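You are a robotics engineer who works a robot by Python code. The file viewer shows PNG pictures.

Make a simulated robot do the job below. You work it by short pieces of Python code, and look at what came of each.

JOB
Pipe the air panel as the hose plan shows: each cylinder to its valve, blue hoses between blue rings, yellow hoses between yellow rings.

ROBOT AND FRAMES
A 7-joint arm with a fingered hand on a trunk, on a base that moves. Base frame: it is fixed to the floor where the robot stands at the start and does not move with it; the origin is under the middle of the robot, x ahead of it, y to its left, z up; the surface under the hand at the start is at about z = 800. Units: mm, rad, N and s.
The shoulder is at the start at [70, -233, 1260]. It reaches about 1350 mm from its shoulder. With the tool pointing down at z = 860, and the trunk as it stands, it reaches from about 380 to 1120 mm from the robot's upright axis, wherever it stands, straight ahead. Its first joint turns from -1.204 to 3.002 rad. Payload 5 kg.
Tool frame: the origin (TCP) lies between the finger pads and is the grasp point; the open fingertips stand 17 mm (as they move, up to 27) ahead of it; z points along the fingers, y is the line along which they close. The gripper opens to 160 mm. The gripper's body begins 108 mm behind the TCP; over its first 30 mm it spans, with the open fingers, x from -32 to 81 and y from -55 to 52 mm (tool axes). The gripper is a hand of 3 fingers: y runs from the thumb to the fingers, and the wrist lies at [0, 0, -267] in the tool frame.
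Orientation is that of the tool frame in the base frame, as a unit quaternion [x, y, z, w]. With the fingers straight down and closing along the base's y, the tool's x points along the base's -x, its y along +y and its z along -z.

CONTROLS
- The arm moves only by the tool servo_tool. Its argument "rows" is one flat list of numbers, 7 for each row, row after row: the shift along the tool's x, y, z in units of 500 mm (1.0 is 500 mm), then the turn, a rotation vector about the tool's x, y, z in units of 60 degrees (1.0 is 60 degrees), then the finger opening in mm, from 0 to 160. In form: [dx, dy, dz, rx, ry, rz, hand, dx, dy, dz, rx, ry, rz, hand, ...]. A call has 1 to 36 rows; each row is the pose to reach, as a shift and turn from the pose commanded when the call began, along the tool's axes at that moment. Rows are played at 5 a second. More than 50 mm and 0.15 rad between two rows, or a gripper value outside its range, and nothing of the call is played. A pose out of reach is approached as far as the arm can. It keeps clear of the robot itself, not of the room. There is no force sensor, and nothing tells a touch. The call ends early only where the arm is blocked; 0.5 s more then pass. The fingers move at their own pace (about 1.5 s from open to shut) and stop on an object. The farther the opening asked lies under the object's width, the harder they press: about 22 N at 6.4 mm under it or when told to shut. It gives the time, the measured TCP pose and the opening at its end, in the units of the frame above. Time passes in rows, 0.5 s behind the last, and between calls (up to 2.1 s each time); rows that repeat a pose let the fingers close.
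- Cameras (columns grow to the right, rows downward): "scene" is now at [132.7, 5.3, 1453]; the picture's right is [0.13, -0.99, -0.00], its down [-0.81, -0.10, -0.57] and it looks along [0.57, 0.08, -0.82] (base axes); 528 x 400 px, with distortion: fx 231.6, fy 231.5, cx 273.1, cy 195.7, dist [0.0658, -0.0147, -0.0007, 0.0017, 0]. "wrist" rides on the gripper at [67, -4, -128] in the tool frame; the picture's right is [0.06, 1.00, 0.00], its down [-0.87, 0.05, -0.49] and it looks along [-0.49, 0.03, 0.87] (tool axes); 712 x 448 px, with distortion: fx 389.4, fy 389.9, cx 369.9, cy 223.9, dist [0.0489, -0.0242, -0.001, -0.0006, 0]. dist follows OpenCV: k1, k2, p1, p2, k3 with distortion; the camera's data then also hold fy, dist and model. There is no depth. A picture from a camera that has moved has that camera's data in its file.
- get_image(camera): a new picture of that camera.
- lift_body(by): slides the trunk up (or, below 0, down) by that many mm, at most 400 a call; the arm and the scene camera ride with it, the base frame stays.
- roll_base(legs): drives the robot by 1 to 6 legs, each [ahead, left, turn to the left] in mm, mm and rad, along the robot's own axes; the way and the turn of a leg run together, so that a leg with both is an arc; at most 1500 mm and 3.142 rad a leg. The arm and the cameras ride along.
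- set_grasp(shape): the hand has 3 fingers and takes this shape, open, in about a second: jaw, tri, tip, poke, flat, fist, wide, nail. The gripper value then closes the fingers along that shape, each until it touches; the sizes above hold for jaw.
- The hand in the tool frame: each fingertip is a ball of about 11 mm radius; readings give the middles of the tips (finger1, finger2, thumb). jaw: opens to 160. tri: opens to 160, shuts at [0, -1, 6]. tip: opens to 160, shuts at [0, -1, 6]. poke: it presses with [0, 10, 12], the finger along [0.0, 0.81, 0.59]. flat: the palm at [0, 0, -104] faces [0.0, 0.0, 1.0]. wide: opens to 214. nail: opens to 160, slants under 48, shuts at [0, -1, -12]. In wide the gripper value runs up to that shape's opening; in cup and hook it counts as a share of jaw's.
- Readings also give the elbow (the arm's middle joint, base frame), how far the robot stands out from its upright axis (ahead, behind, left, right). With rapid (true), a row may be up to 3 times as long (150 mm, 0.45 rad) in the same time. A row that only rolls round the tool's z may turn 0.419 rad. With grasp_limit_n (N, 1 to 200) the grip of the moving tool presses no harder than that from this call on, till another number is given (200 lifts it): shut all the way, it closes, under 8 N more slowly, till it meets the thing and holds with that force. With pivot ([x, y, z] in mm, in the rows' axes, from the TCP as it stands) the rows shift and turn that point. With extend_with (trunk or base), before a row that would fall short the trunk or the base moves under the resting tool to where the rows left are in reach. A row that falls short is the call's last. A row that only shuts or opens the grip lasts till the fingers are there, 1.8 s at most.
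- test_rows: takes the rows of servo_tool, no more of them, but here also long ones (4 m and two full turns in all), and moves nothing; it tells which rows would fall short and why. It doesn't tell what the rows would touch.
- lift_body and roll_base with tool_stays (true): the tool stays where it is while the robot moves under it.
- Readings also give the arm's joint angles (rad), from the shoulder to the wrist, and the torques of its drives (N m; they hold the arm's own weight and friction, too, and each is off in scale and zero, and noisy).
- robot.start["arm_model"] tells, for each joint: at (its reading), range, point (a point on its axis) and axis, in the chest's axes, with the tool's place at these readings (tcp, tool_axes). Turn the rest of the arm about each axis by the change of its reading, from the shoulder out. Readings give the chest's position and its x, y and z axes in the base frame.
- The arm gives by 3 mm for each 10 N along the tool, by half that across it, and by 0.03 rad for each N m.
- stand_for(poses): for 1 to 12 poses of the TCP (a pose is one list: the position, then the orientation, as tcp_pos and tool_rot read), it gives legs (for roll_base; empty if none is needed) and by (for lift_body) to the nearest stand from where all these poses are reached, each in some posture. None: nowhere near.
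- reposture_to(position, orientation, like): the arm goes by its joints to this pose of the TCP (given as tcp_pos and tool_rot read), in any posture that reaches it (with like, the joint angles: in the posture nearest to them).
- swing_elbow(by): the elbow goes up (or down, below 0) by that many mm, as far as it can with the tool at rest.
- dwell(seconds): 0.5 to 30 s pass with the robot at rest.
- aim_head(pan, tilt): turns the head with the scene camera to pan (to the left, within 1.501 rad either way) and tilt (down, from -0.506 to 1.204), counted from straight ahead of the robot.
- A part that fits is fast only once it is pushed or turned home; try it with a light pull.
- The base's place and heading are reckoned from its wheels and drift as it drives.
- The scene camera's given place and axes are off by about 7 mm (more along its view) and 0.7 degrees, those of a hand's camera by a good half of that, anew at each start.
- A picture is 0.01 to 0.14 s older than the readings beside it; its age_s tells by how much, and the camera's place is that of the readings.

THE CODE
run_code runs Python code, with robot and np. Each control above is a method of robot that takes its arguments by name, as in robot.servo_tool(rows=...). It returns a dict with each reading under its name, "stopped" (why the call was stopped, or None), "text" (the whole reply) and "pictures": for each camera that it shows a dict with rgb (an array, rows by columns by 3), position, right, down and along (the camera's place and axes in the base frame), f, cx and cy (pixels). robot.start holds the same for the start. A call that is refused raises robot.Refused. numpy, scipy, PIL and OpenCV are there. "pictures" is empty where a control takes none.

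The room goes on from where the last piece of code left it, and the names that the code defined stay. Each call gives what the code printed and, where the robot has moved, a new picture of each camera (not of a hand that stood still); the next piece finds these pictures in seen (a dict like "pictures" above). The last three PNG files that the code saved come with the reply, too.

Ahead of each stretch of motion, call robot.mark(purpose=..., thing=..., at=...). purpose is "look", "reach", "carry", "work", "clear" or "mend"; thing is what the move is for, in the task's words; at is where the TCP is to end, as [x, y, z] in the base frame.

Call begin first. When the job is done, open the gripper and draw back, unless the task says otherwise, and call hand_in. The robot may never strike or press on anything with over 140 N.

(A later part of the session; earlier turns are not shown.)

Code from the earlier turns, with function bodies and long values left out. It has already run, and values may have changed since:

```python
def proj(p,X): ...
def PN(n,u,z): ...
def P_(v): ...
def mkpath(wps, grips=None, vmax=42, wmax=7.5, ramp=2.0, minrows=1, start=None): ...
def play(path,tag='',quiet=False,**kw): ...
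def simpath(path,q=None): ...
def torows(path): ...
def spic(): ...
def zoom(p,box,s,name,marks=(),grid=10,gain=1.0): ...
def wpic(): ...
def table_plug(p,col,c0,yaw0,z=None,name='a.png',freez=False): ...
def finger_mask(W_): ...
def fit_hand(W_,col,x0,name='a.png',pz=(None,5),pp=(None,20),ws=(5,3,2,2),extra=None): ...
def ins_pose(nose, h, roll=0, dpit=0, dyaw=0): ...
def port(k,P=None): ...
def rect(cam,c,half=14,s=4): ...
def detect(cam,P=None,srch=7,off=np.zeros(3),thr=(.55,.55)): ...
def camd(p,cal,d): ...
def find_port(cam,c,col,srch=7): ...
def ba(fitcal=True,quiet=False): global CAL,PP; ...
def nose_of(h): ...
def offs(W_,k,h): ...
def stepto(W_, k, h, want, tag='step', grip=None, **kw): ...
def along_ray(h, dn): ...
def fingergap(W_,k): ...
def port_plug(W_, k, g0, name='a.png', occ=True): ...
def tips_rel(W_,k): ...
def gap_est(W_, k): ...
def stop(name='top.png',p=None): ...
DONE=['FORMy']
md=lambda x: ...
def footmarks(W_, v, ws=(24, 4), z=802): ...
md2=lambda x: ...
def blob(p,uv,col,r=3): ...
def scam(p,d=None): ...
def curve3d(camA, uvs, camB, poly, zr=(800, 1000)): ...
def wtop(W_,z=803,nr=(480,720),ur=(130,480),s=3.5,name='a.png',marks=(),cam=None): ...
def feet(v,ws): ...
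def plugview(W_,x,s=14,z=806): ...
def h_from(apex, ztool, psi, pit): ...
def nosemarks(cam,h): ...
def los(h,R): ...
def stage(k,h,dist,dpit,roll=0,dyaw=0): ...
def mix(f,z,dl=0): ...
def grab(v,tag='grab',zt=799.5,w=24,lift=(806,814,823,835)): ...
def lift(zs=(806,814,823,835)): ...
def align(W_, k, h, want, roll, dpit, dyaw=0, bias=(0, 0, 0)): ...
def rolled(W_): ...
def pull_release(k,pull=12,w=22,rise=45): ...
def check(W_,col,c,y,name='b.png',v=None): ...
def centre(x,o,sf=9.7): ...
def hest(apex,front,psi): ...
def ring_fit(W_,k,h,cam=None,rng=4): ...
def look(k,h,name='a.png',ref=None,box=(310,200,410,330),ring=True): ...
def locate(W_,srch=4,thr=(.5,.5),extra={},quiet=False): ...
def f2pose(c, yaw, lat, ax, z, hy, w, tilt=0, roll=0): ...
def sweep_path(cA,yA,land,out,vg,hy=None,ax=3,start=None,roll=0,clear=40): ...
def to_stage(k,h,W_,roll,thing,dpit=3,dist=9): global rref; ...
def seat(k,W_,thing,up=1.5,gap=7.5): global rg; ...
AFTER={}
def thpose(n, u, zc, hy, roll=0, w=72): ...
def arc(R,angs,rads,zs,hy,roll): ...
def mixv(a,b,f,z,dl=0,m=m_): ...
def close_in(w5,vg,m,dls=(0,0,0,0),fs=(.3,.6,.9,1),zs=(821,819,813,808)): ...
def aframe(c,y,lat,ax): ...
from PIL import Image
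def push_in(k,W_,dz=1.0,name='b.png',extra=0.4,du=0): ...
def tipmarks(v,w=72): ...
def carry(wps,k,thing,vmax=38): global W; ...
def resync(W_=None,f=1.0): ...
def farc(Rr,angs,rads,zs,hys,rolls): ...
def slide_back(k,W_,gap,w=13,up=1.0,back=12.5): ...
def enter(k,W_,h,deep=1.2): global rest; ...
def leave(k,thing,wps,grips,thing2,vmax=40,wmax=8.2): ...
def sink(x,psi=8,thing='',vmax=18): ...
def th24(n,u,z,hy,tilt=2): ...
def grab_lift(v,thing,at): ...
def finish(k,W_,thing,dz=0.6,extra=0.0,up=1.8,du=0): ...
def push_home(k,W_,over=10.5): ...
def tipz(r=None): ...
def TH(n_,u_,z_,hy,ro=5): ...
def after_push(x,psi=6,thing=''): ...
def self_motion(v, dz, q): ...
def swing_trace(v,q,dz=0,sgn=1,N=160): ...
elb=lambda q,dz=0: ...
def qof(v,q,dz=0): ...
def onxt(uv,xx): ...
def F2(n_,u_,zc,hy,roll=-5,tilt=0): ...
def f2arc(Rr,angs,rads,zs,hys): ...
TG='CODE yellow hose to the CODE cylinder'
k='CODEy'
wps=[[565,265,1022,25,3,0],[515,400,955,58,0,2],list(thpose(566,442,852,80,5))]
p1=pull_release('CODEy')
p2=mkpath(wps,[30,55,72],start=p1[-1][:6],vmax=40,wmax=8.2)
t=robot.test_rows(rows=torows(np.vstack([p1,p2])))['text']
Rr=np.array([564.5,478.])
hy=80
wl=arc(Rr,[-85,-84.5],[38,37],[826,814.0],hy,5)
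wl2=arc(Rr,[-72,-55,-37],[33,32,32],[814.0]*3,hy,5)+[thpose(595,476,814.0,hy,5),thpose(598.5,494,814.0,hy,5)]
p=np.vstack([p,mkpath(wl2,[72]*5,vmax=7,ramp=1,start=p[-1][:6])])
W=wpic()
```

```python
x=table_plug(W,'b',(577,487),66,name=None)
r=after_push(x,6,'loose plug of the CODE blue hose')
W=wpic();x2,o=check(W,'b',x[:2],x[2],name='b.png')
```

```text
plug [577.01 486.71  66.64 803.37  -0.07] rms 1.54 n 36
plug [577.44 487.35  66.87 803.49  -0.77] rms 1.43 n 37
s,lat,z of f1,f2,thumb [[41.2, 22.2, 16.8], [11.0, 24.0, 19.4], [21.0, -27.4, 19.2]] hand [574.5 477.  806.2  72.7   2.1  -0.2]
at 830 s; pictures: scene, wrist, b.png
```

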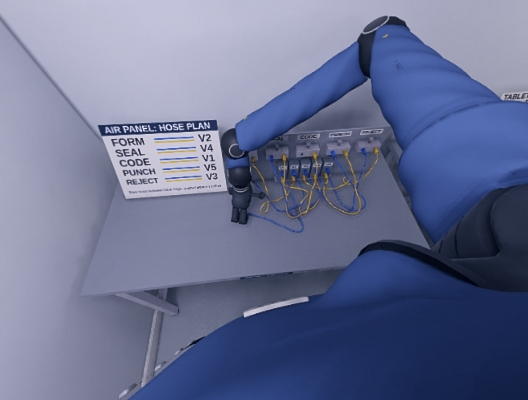

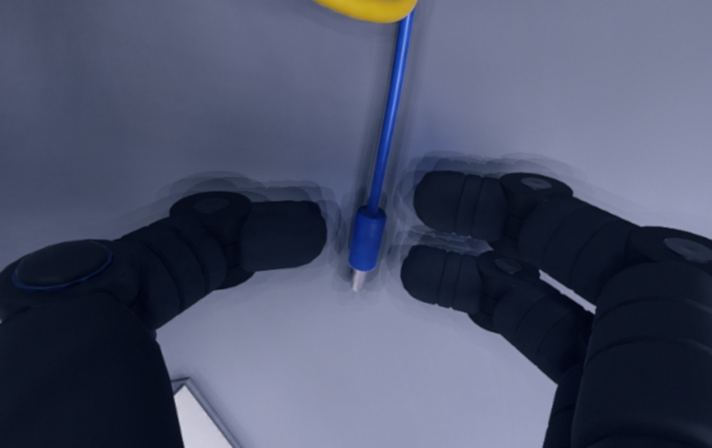

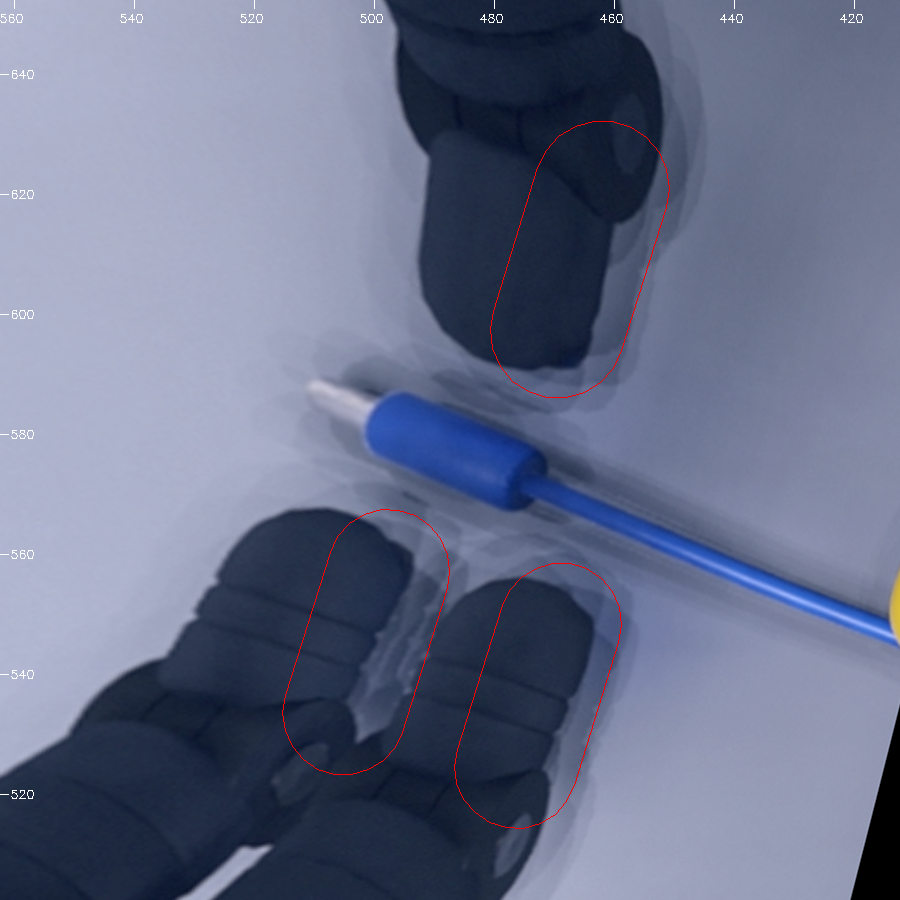

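```python
TG='CODE blue hose to the CODE cylinder'
W=grab_lift(centre(x2,o,10.3),TG,PN(*port('CODEb')))
S=spic();wtop(S,804,(300,780),(-130,560),1.6,'top.png',cam=scam(S))
```

```text
dz 1.8
closed 4.7 [[15.3, 10.6, -11.7], [-14.9, 10.6, -10.9], [0.3, -15.4, -13.5]] [572.51 479.02 799.1 ]
0.5 [[14.4, 6.0, -11.0], [-14.1, 11.3, -12.0], [0.0, -15.0, -13.8]]
at 834 s; pictures: scene, wrist, a.png, top.png
```

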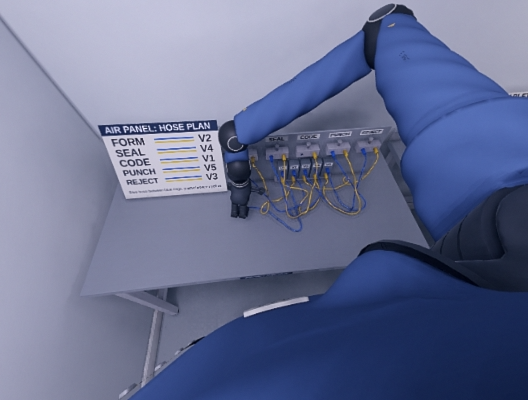

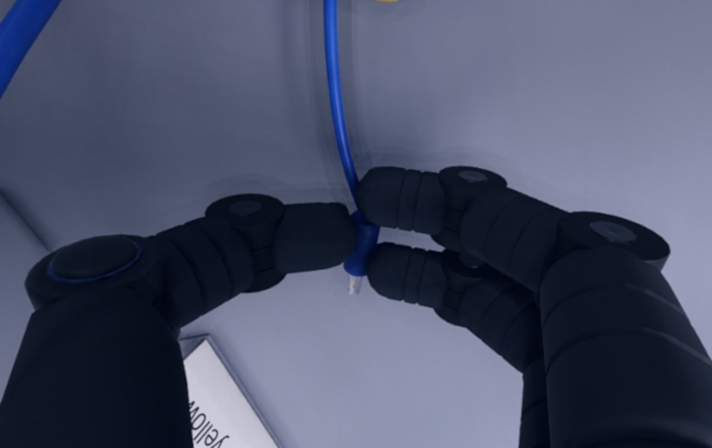

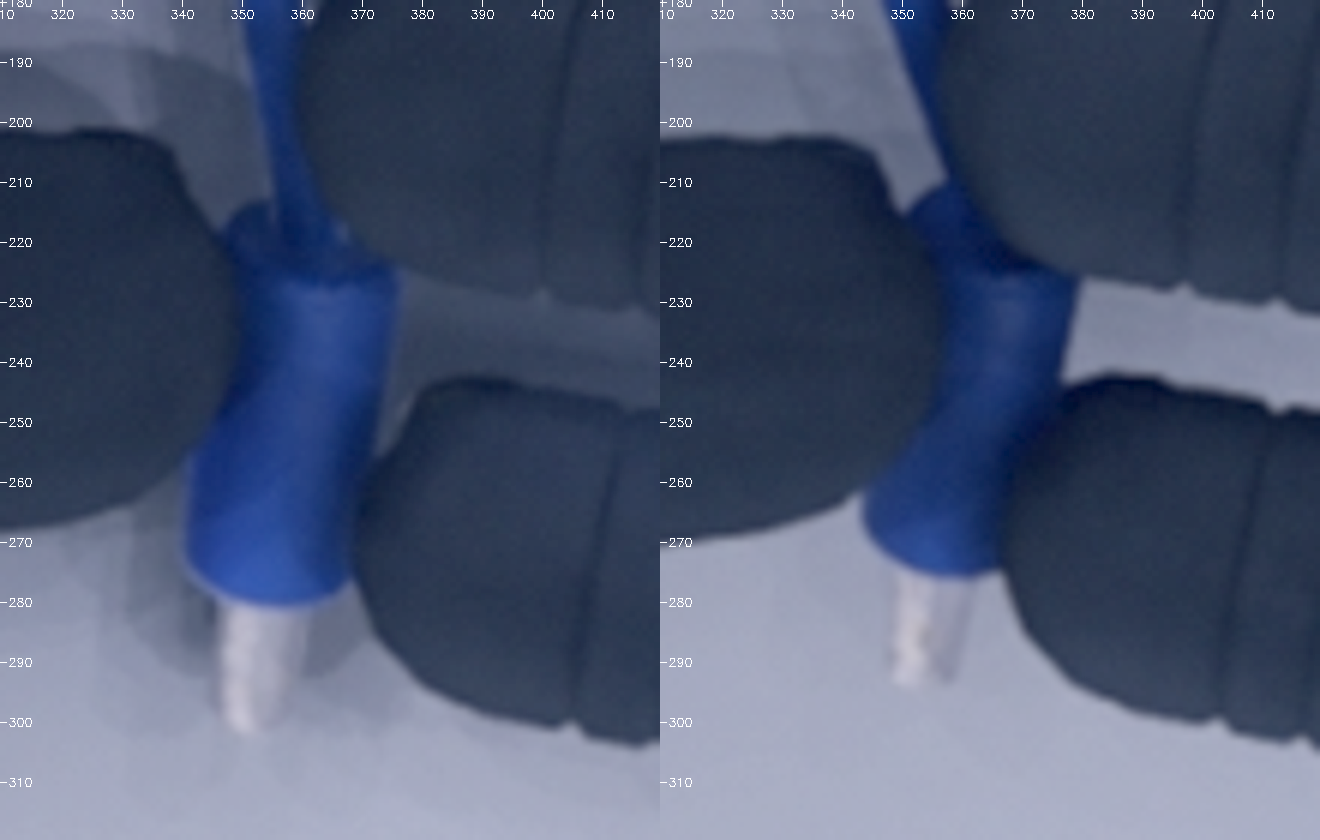

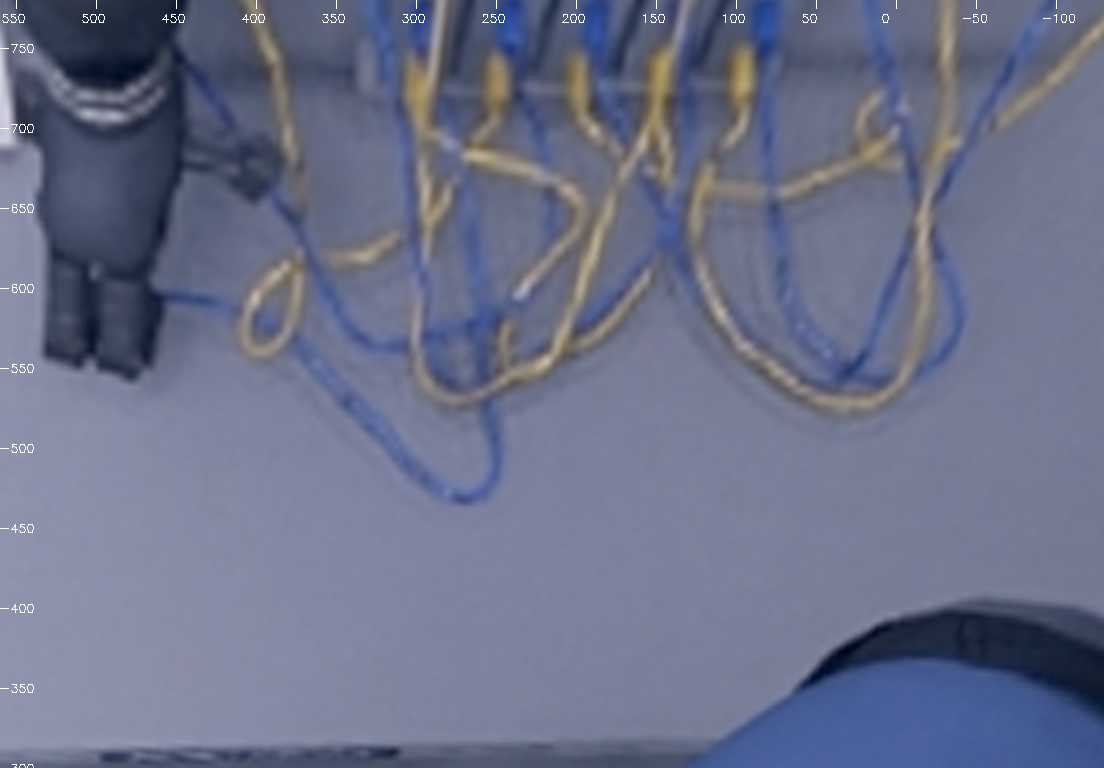

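```python
k='CODEb';h=hest((353.2,295.0),276.0,4.5);print(h)
RL=-14;vs=stage(k,h,50,3,roll=RL);print(vs)
wps=[[505,462,852,72,2,0],[485,395,925,58,2,-2],[525,300,1005,30,4,-7],[588,250,1032,8,6,-12],list(vs)]
ve=stage(k,h,0,3,roll=RL)+[12,0,0,0,0,0]
p=mkpath(wps+[list(ve)],[0]*6,vmax=34);simpath(p);t=robot.test_rows(rows=torows(p))['text'];print(t[:300])
if t.startswith('every'):
    carry(wps,k,TG,vmax=32)
    S=spic();wtop(S,804,(300,780),(-130,560),1.6,'top.png',cam=scam(S))
```

```text
[-6.88 -1.81 -5.59  4.5   4.4 ]
[ 640.42  239.21 1013.8     4.69    6.36  -14.52]
  ok [ 1.78  0.87 -2.18  2.06 -1.35 -0.24  1.4 ] elbow [ 599.95  -58.08 1517.62]
every row is in reach
fingertips at the last pose, as now bent (base frame): [[713.0, 5.0, 987.0], [744.0, 4.0, 990.0], [723.0, -17.0, 996.0]]
  ok [ 1.84  0.87 -2.18  2.19 -1.39 -0.21  1.53] elbow [ 595.82  -59.97 1539.61]
17 every row is in reach
fingertips at the last pose, as now bent (base frame): [[670.0, 27.0, 1022.0], [700.0, 25.0, 1024.0], [679.0, 5.0, 1030.0]]
t 838.1 nuz [ 640.08  238.15 1014.2 ] ytr [  4.85   6.25 -14.41] w 0.0 tips [[14.4, 6.0, -11.0], [-14.1, 11.3, -12.0], [-0.4, -15.6, -12.6]] stopped None
   q [1.897, 0.841, -2.253, 2.208, -1.347, -0.194, 1.546] tau [35.62, -3.63, 14.8, -4.74, -0.65, 0.44, -0.53] elbow [ 597.32  -47.72 1563.8 ] trunk [-847.0, 93.0]
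   err nuz [-0.34 -1.06  0.4 ] ang [ 0.16 -0.11  0.12]
nose - port [-33.86   5.11  34.57] plug yaw,pitch -0.0 2.8
  cmd-true [-1.12  0.94 -0.63] w 0.0 [[14.4, 6.0, -11.0], [-14.1, 11.3, -12.0], [-0.4, -15.6, -12.6]] F
at 838 s; pictures: scene, wrist, a.png, top.png
```

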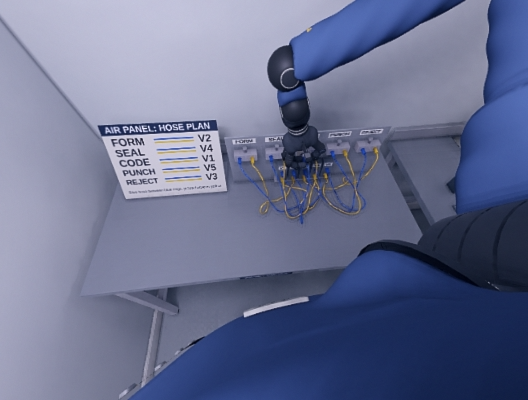

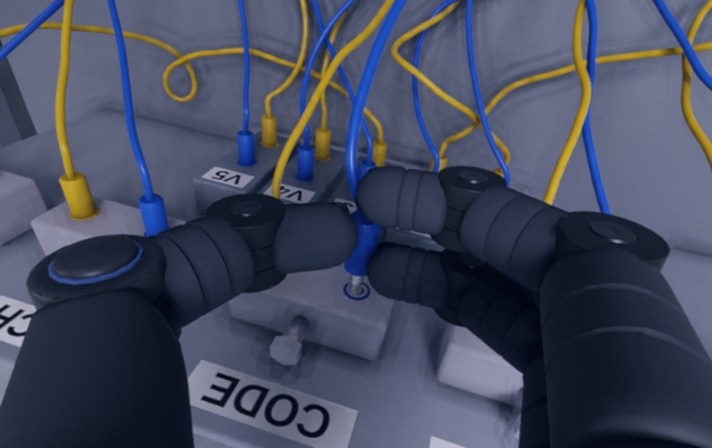

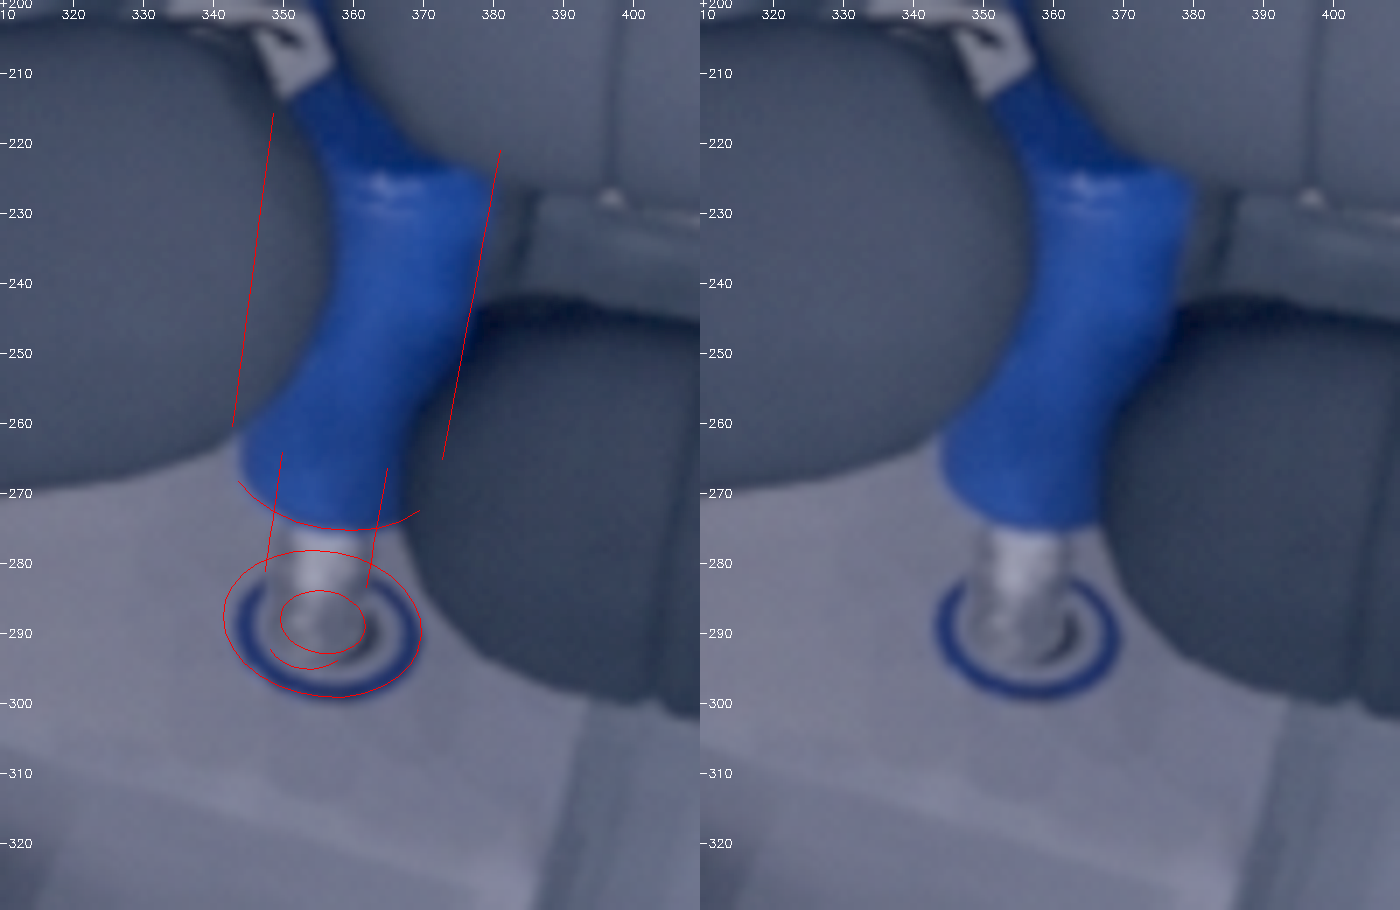

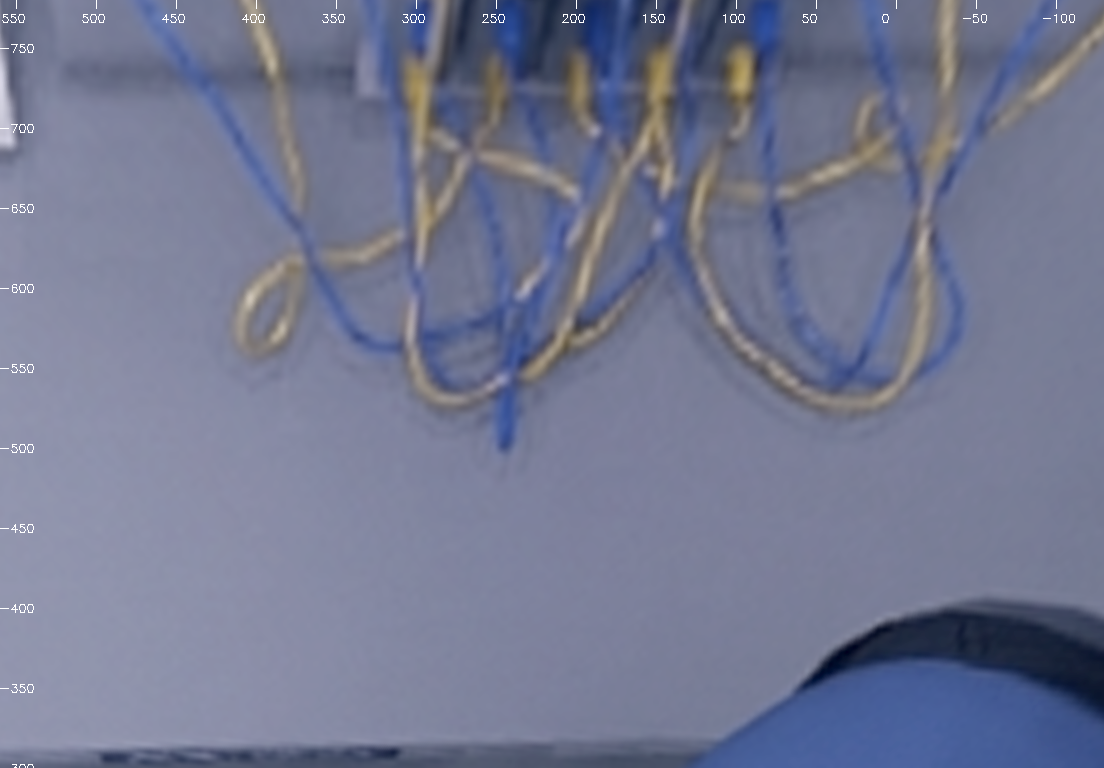

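```python
h=hest((353.9,295.2),275.9,4.0);print(h)
W=look(k,h,None)
W=to_stage(k,h,W,RL,TG,dpit=3)
```

```text
[-6.75 -1.76 -5.62  4.    3.92]
  ring shift [0.6 1.2] score 42.7 n 24
nose - port [-34.42   4.94  34.41] plug yaw,pitch 0.6 3.1
  cmd-true [-0.71  1.41 -0.32] w 0.0 [[14.4, 6.0, -11.0], [-14.1, 11.3, -12.0], [-0.4, -15.6, -12.6]] F 
  ring shift [1.6 2. ] score 38.2 n 38
nose - port [-7.33  1.97  7.66] plug yaw,pitch 0.2 3.0
  cmd-true [ 0.82  0.25 -1.73] w 0.0 [[14.4, 6.0, -11.0], [-15.0, 10.9, -11.4], [-0.4, -15.6, -12.6]] F
at 840 s; pictures: scene, wrist, a.png
```

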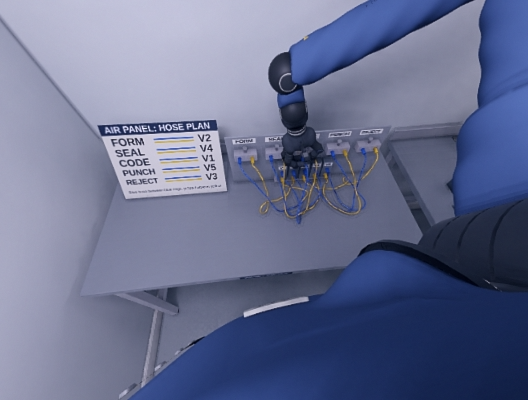

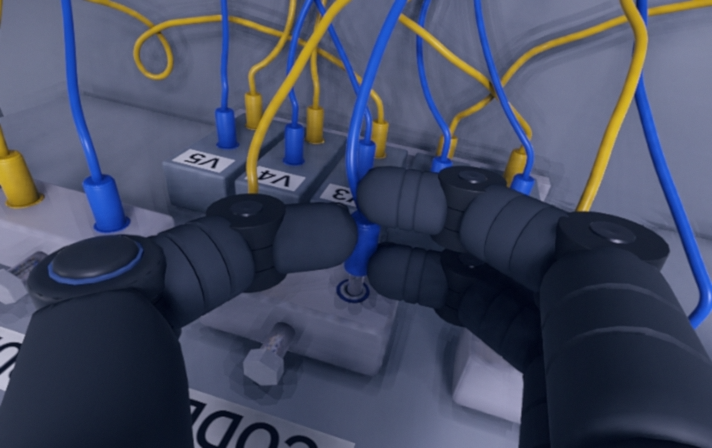

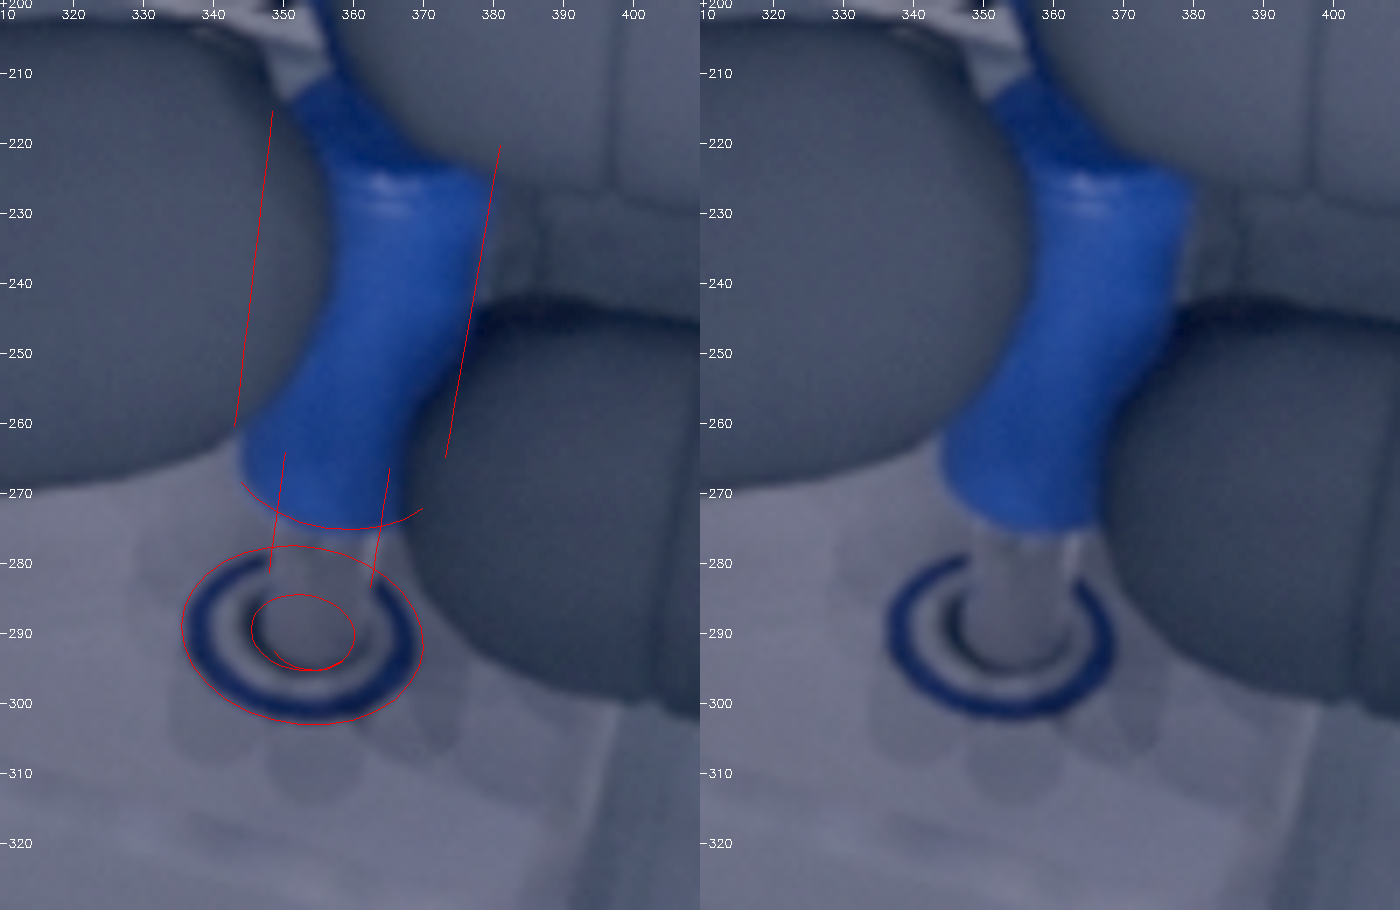

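```python
W=enter(k,W,h,deep=0.3)
```

```text
ring shift [-0.2  2. ] score 40.7 n 46
nose - port [ 2.8  -0.32 -1.75] plug yaw,pitch 0.2 3.1
  cmd-true [-0.77  0.54 -0.17] w 0.0 [[14.4, 6.0, -11.0], [-14.7, 11.4, -12.0], [-0.4, -15.6, -12.6]] F [-4.08  0.13  4.87]
  tips to face [35.2, 6.9, 18.2]
at 841 s; pictures: scene, wrist, a.png
```

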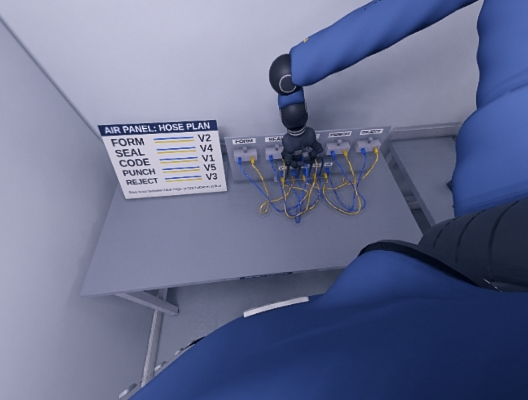

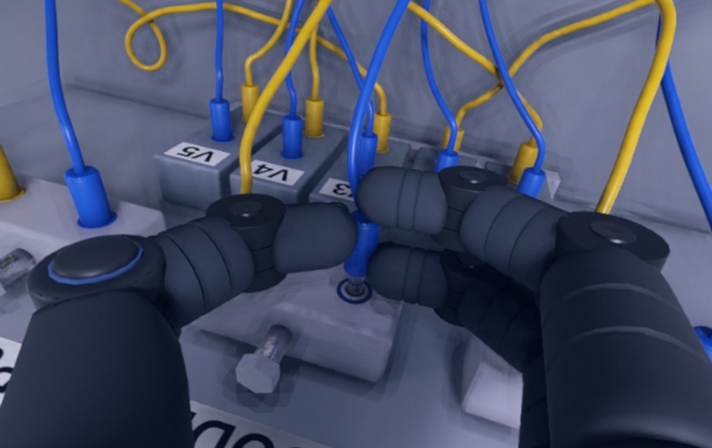

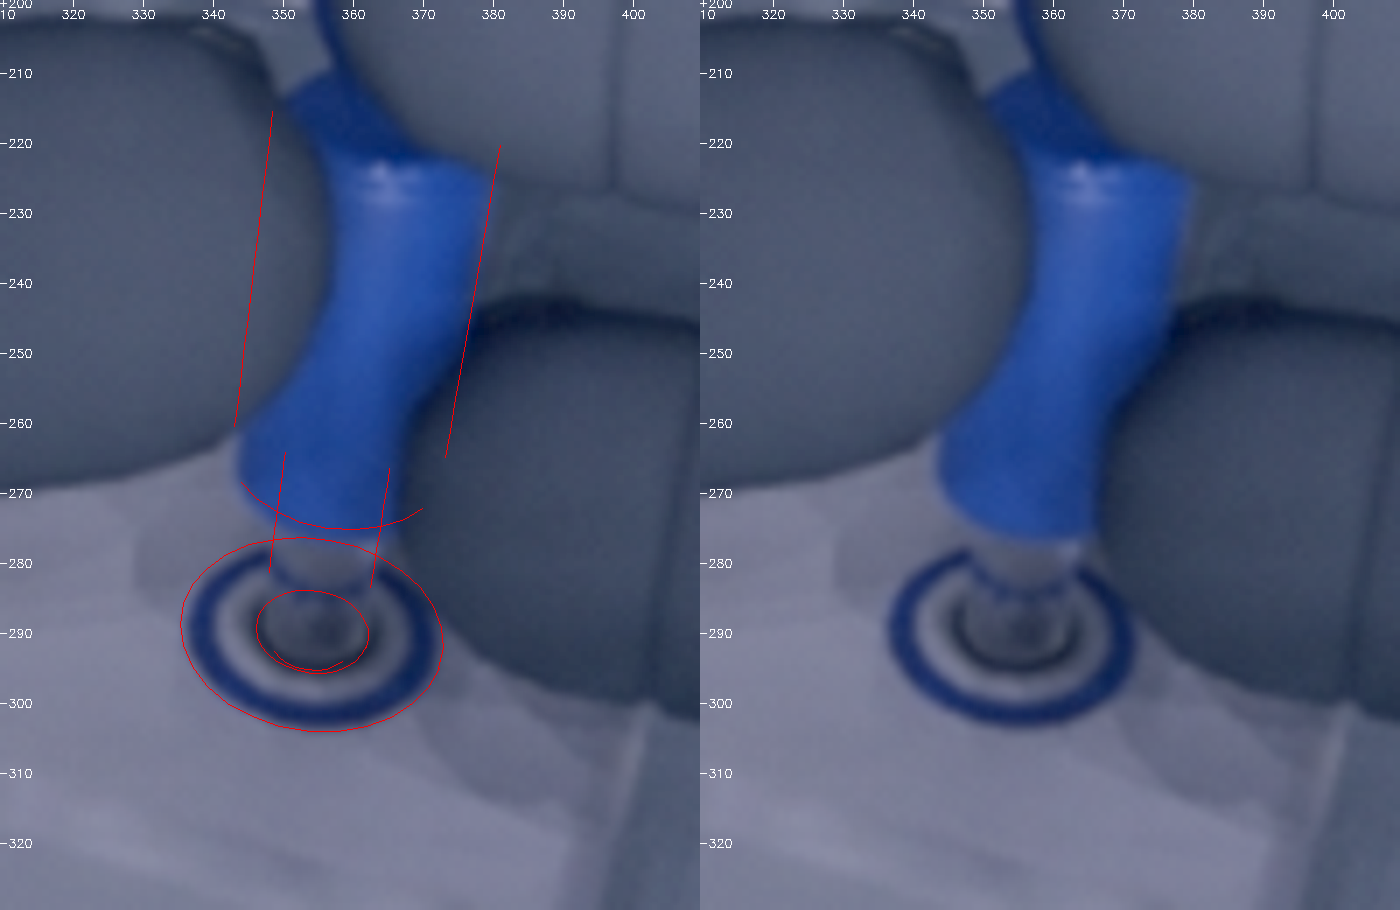

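```python
W=finish(k,W,TG,dz=1.7,extra=-0.2,du=0.0)
```

```text
tips rel port [[-45.3, 5.9, -2.0], [-17.0, 14.3, 0.6], [-29.3, -13.1, 6.4]]
push in 8.1
  ring shift [1. 0.] score 48.3 n 19
nose - port [ 7.8  -0.21  0.17] plug yaw,pitch 0.3 3.1
  cmd-true [ 2.38  0.89 -0.45] w 0.1 [[14.4, 6.0, -11.0], [-14.7, 11.4, -12.0], [-0.4, -15.6, -12.6]] F [-5.19  1.89  0.8 ]
gap 7.2
  tips rel port [[-40.3, 5.9, -0.1], [-12.1, 14.4, 2.5], [-24.3, -13.1, 8.3]]
  tips rel port [[-40.3, 5.9, -0.1], [-12.1, 14.4, 2.5], [-24.3, -13.1, 8.3]]
hole px [356.6 277.7] sleeve front 275
  tips rel port [[-40.3, 5.9, -0.1], [-12.1, 14.4, 2.5], [-24.3, -13.1, 8.3]]
slide -21.5 -1.2 -4.2 yaw 0.0 spring 3.2
nose - port [-11.79  -2.37  -4.56] plug yaw,pitch 0.1 3.0
  cmd-true [0.45 0.78 0.46] w 13.0 [[14.9, 18.3, -12.6], [-15.3, 16.2, -12.4], [-0.1, -18.6, -13.2]] F [-1.32  2.75  1.22]
CODEb gap [ 7.08 -1.31 -2.18  0.24 -2.48] rms 1.87 n 29
  tips rel port [[-61.5, 16.1, -6.4], [-31.4, 17.0, -3.0], [-44.1, -17.9, 4.9]]
  tips rel port [[-61.5, 16.1, -6.4], [-31.4, 17.0, -3.0], [-44.1, -17.9, 4.9]]
push 20.2
nose - port [ 1.41 -1.28 -3.49] plug yaw,pitch 0.5 3.1
  cmd-true [ 7.39 -0.02 -0.27] w 0.0 [[15.4, 5.2, -11.9], [-14.4, 12.4, -11.3], [0.0, -6.4, -13.7]] F [-25.2   -0.59   2.41]
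-1.5
  tips rel port [[-47.8, 4.0, -2.9], [-18.8, 14.0, -2.2], [-31.9, -5.1, 3.3]]
at 846 s; pictures: scene, wrist, c.png, b.png, a.png
```

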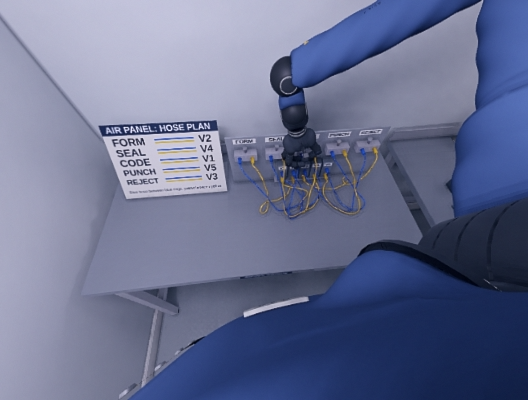

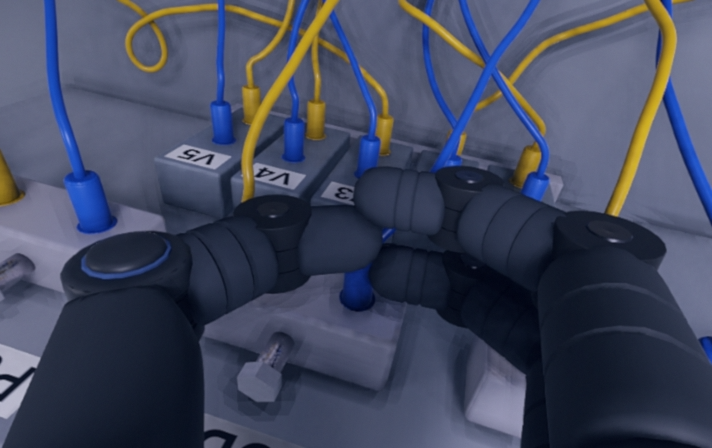

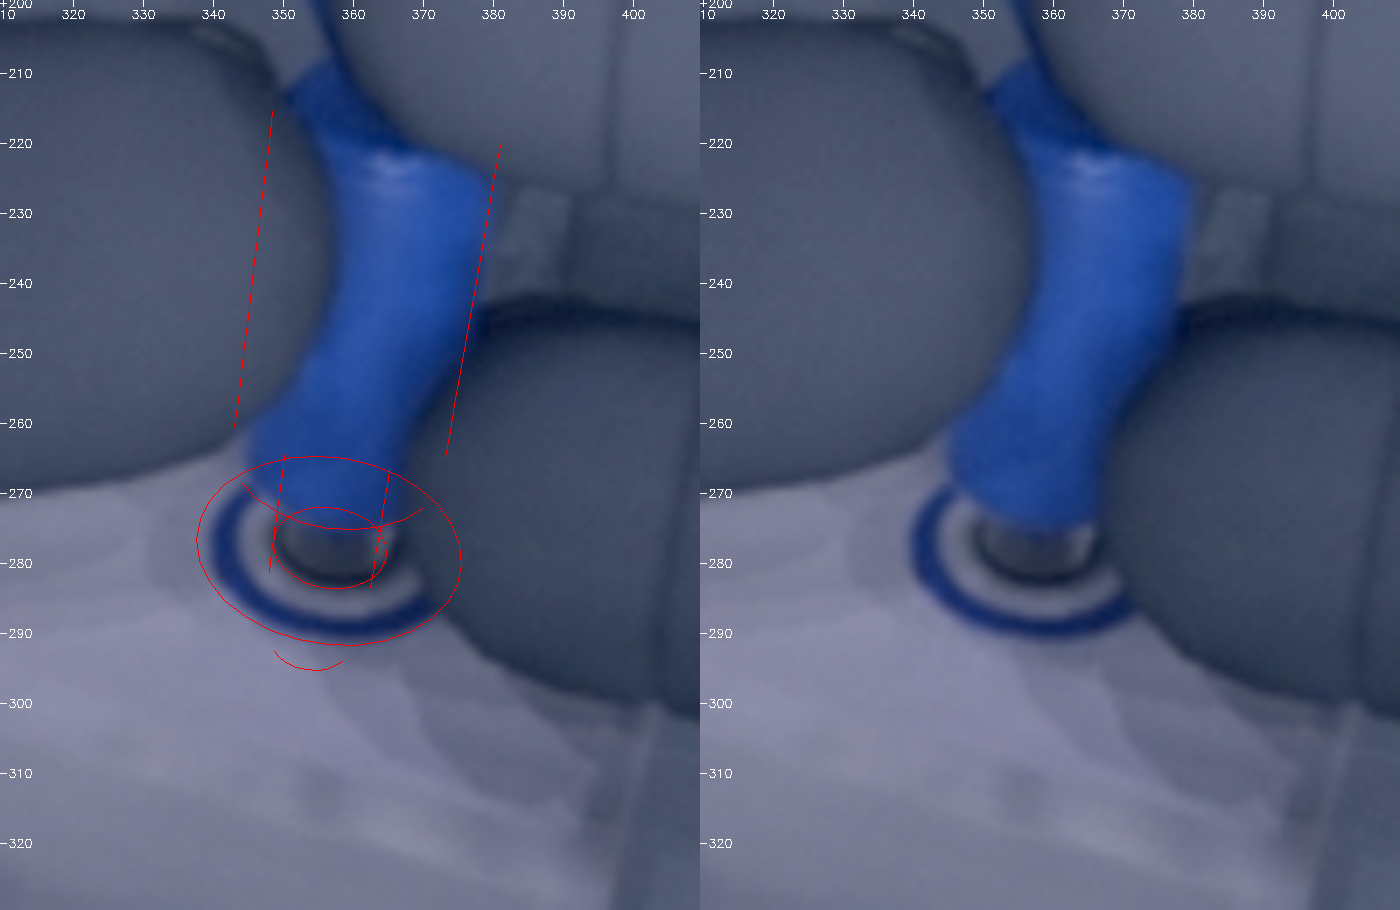

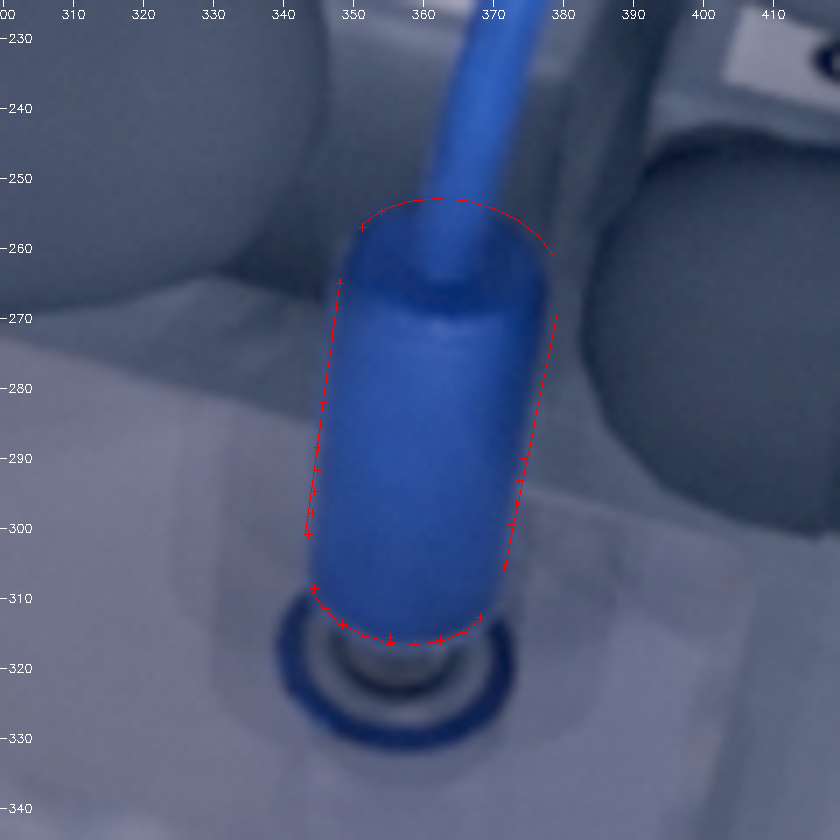

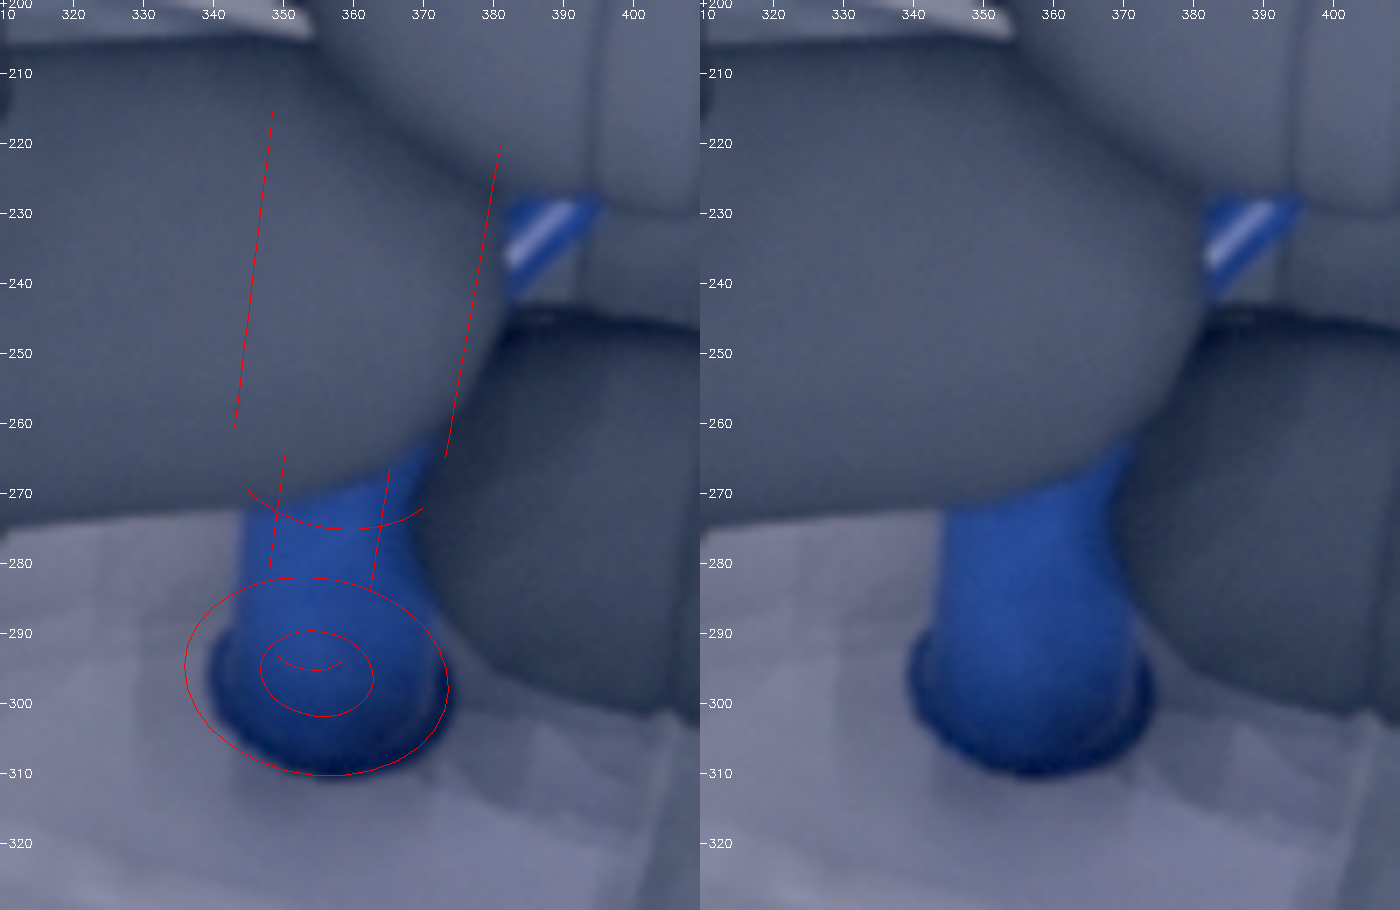

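```python
DONE.append('CODEb')
p1=pull_release('CODEb')
for vend in ([535,370,1075,4,6,0],[550,370,1070,4,6,0],[560,370,1060,4,3,0]):
    p2=mkpath([[620,265,1050,4,6,-8],vend],[70,150],start=p1[-1][:6],vmax=30,wmax=6);simpath(np.vstack([p1,p2]))
    t=robot.test_rows(rows=torows(np.vstack([p1,p2])))['text'];print(vend,t[:160])
    if t.startswith('every'):break
```

```text
ok [ 1.88  0.79 -2.05  2.41 -1.27 -0.14  1.83] elbow [ 606.66  -19.41 1572.61]
[535, 370, 1075, 4, 6, 0] every row is in reach
fingertips at the last pose, as now bent (base frame): [[613.0, 182.0, 1086.0], [643.0, 181.0, 1089.0], [624.0, 168.0, 1089.0]]
at 846 s; pictures: scene, wrist
```

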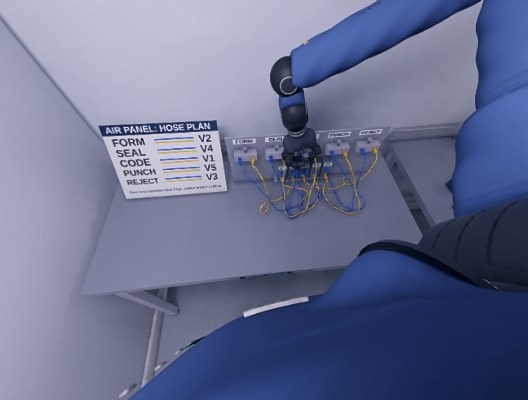

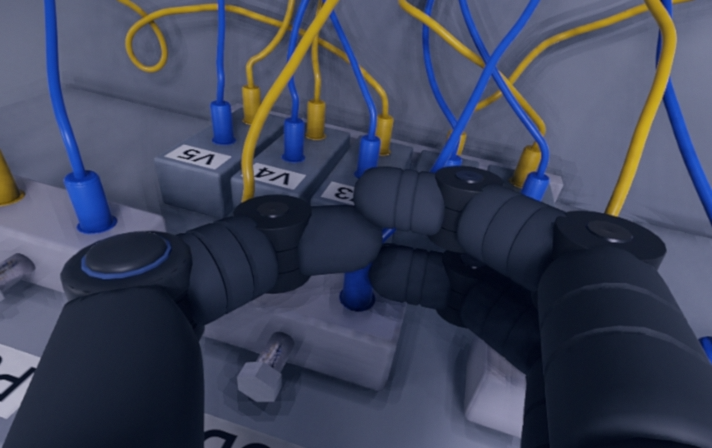

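```python
robot.mark(purpose='clear',thing=TG,at=list(P_(np.array(vend,float))))
play(p1,'release',True);Wr=wpic();locate(Wr,quiet=True);AFTER['CODEb']=Wr
q=proj(Wr['cam'],PN(*port('CODEb')));z_=zoom(Wr,(int(q[0])-40,int(q[1])-60,int(q[0])+40,int(q[1])+29),5,None,gain=1.7)
Image.fromarray(np.hstack([Wr['rgb'][:z_.shape[0]],z_])).save('a.png');print('gap after',gap_est(Wr,'CODEb'))
r=play(p2,'back')
W=wpic();Image.fromarray(np.clip(255*(W['rgb']/255.)**.75,0,255).astype(np.uint8)).resize((1424,896),Image.BICUBIC).save('b.png')
S=spic();zoom(S,(215,120,405,230),7,'c.png',gain=1.1)
```

```text
gap after -0.6
t 850.7 nuz [ 533.01  369.86 1074.3 ] ytr [ 3.9   5.79 -0.03] w 118.7 tips [[15.4, 73.3, 7.1], [-15.1, 74.5, 6.9], [-0.3, -74.9, 5.1]] stopped None
   q [1.937, 0.761, -2.094, 2.431, -1.236, -0.122, 1.862] tau [34.14, -4.33, 14.79, -6.85, 0.06, 0.38, -0.43] elbow [ 608.38   -4.37 1594.1 ] trunk [-847.0, 93.0]
   err nuz [-1.99 -0.14 -0.7 ] ang [-0.1  -0.21 -0.03]
at 851 s; pictures: scene, wrist, a.png, b.png, c.png
```

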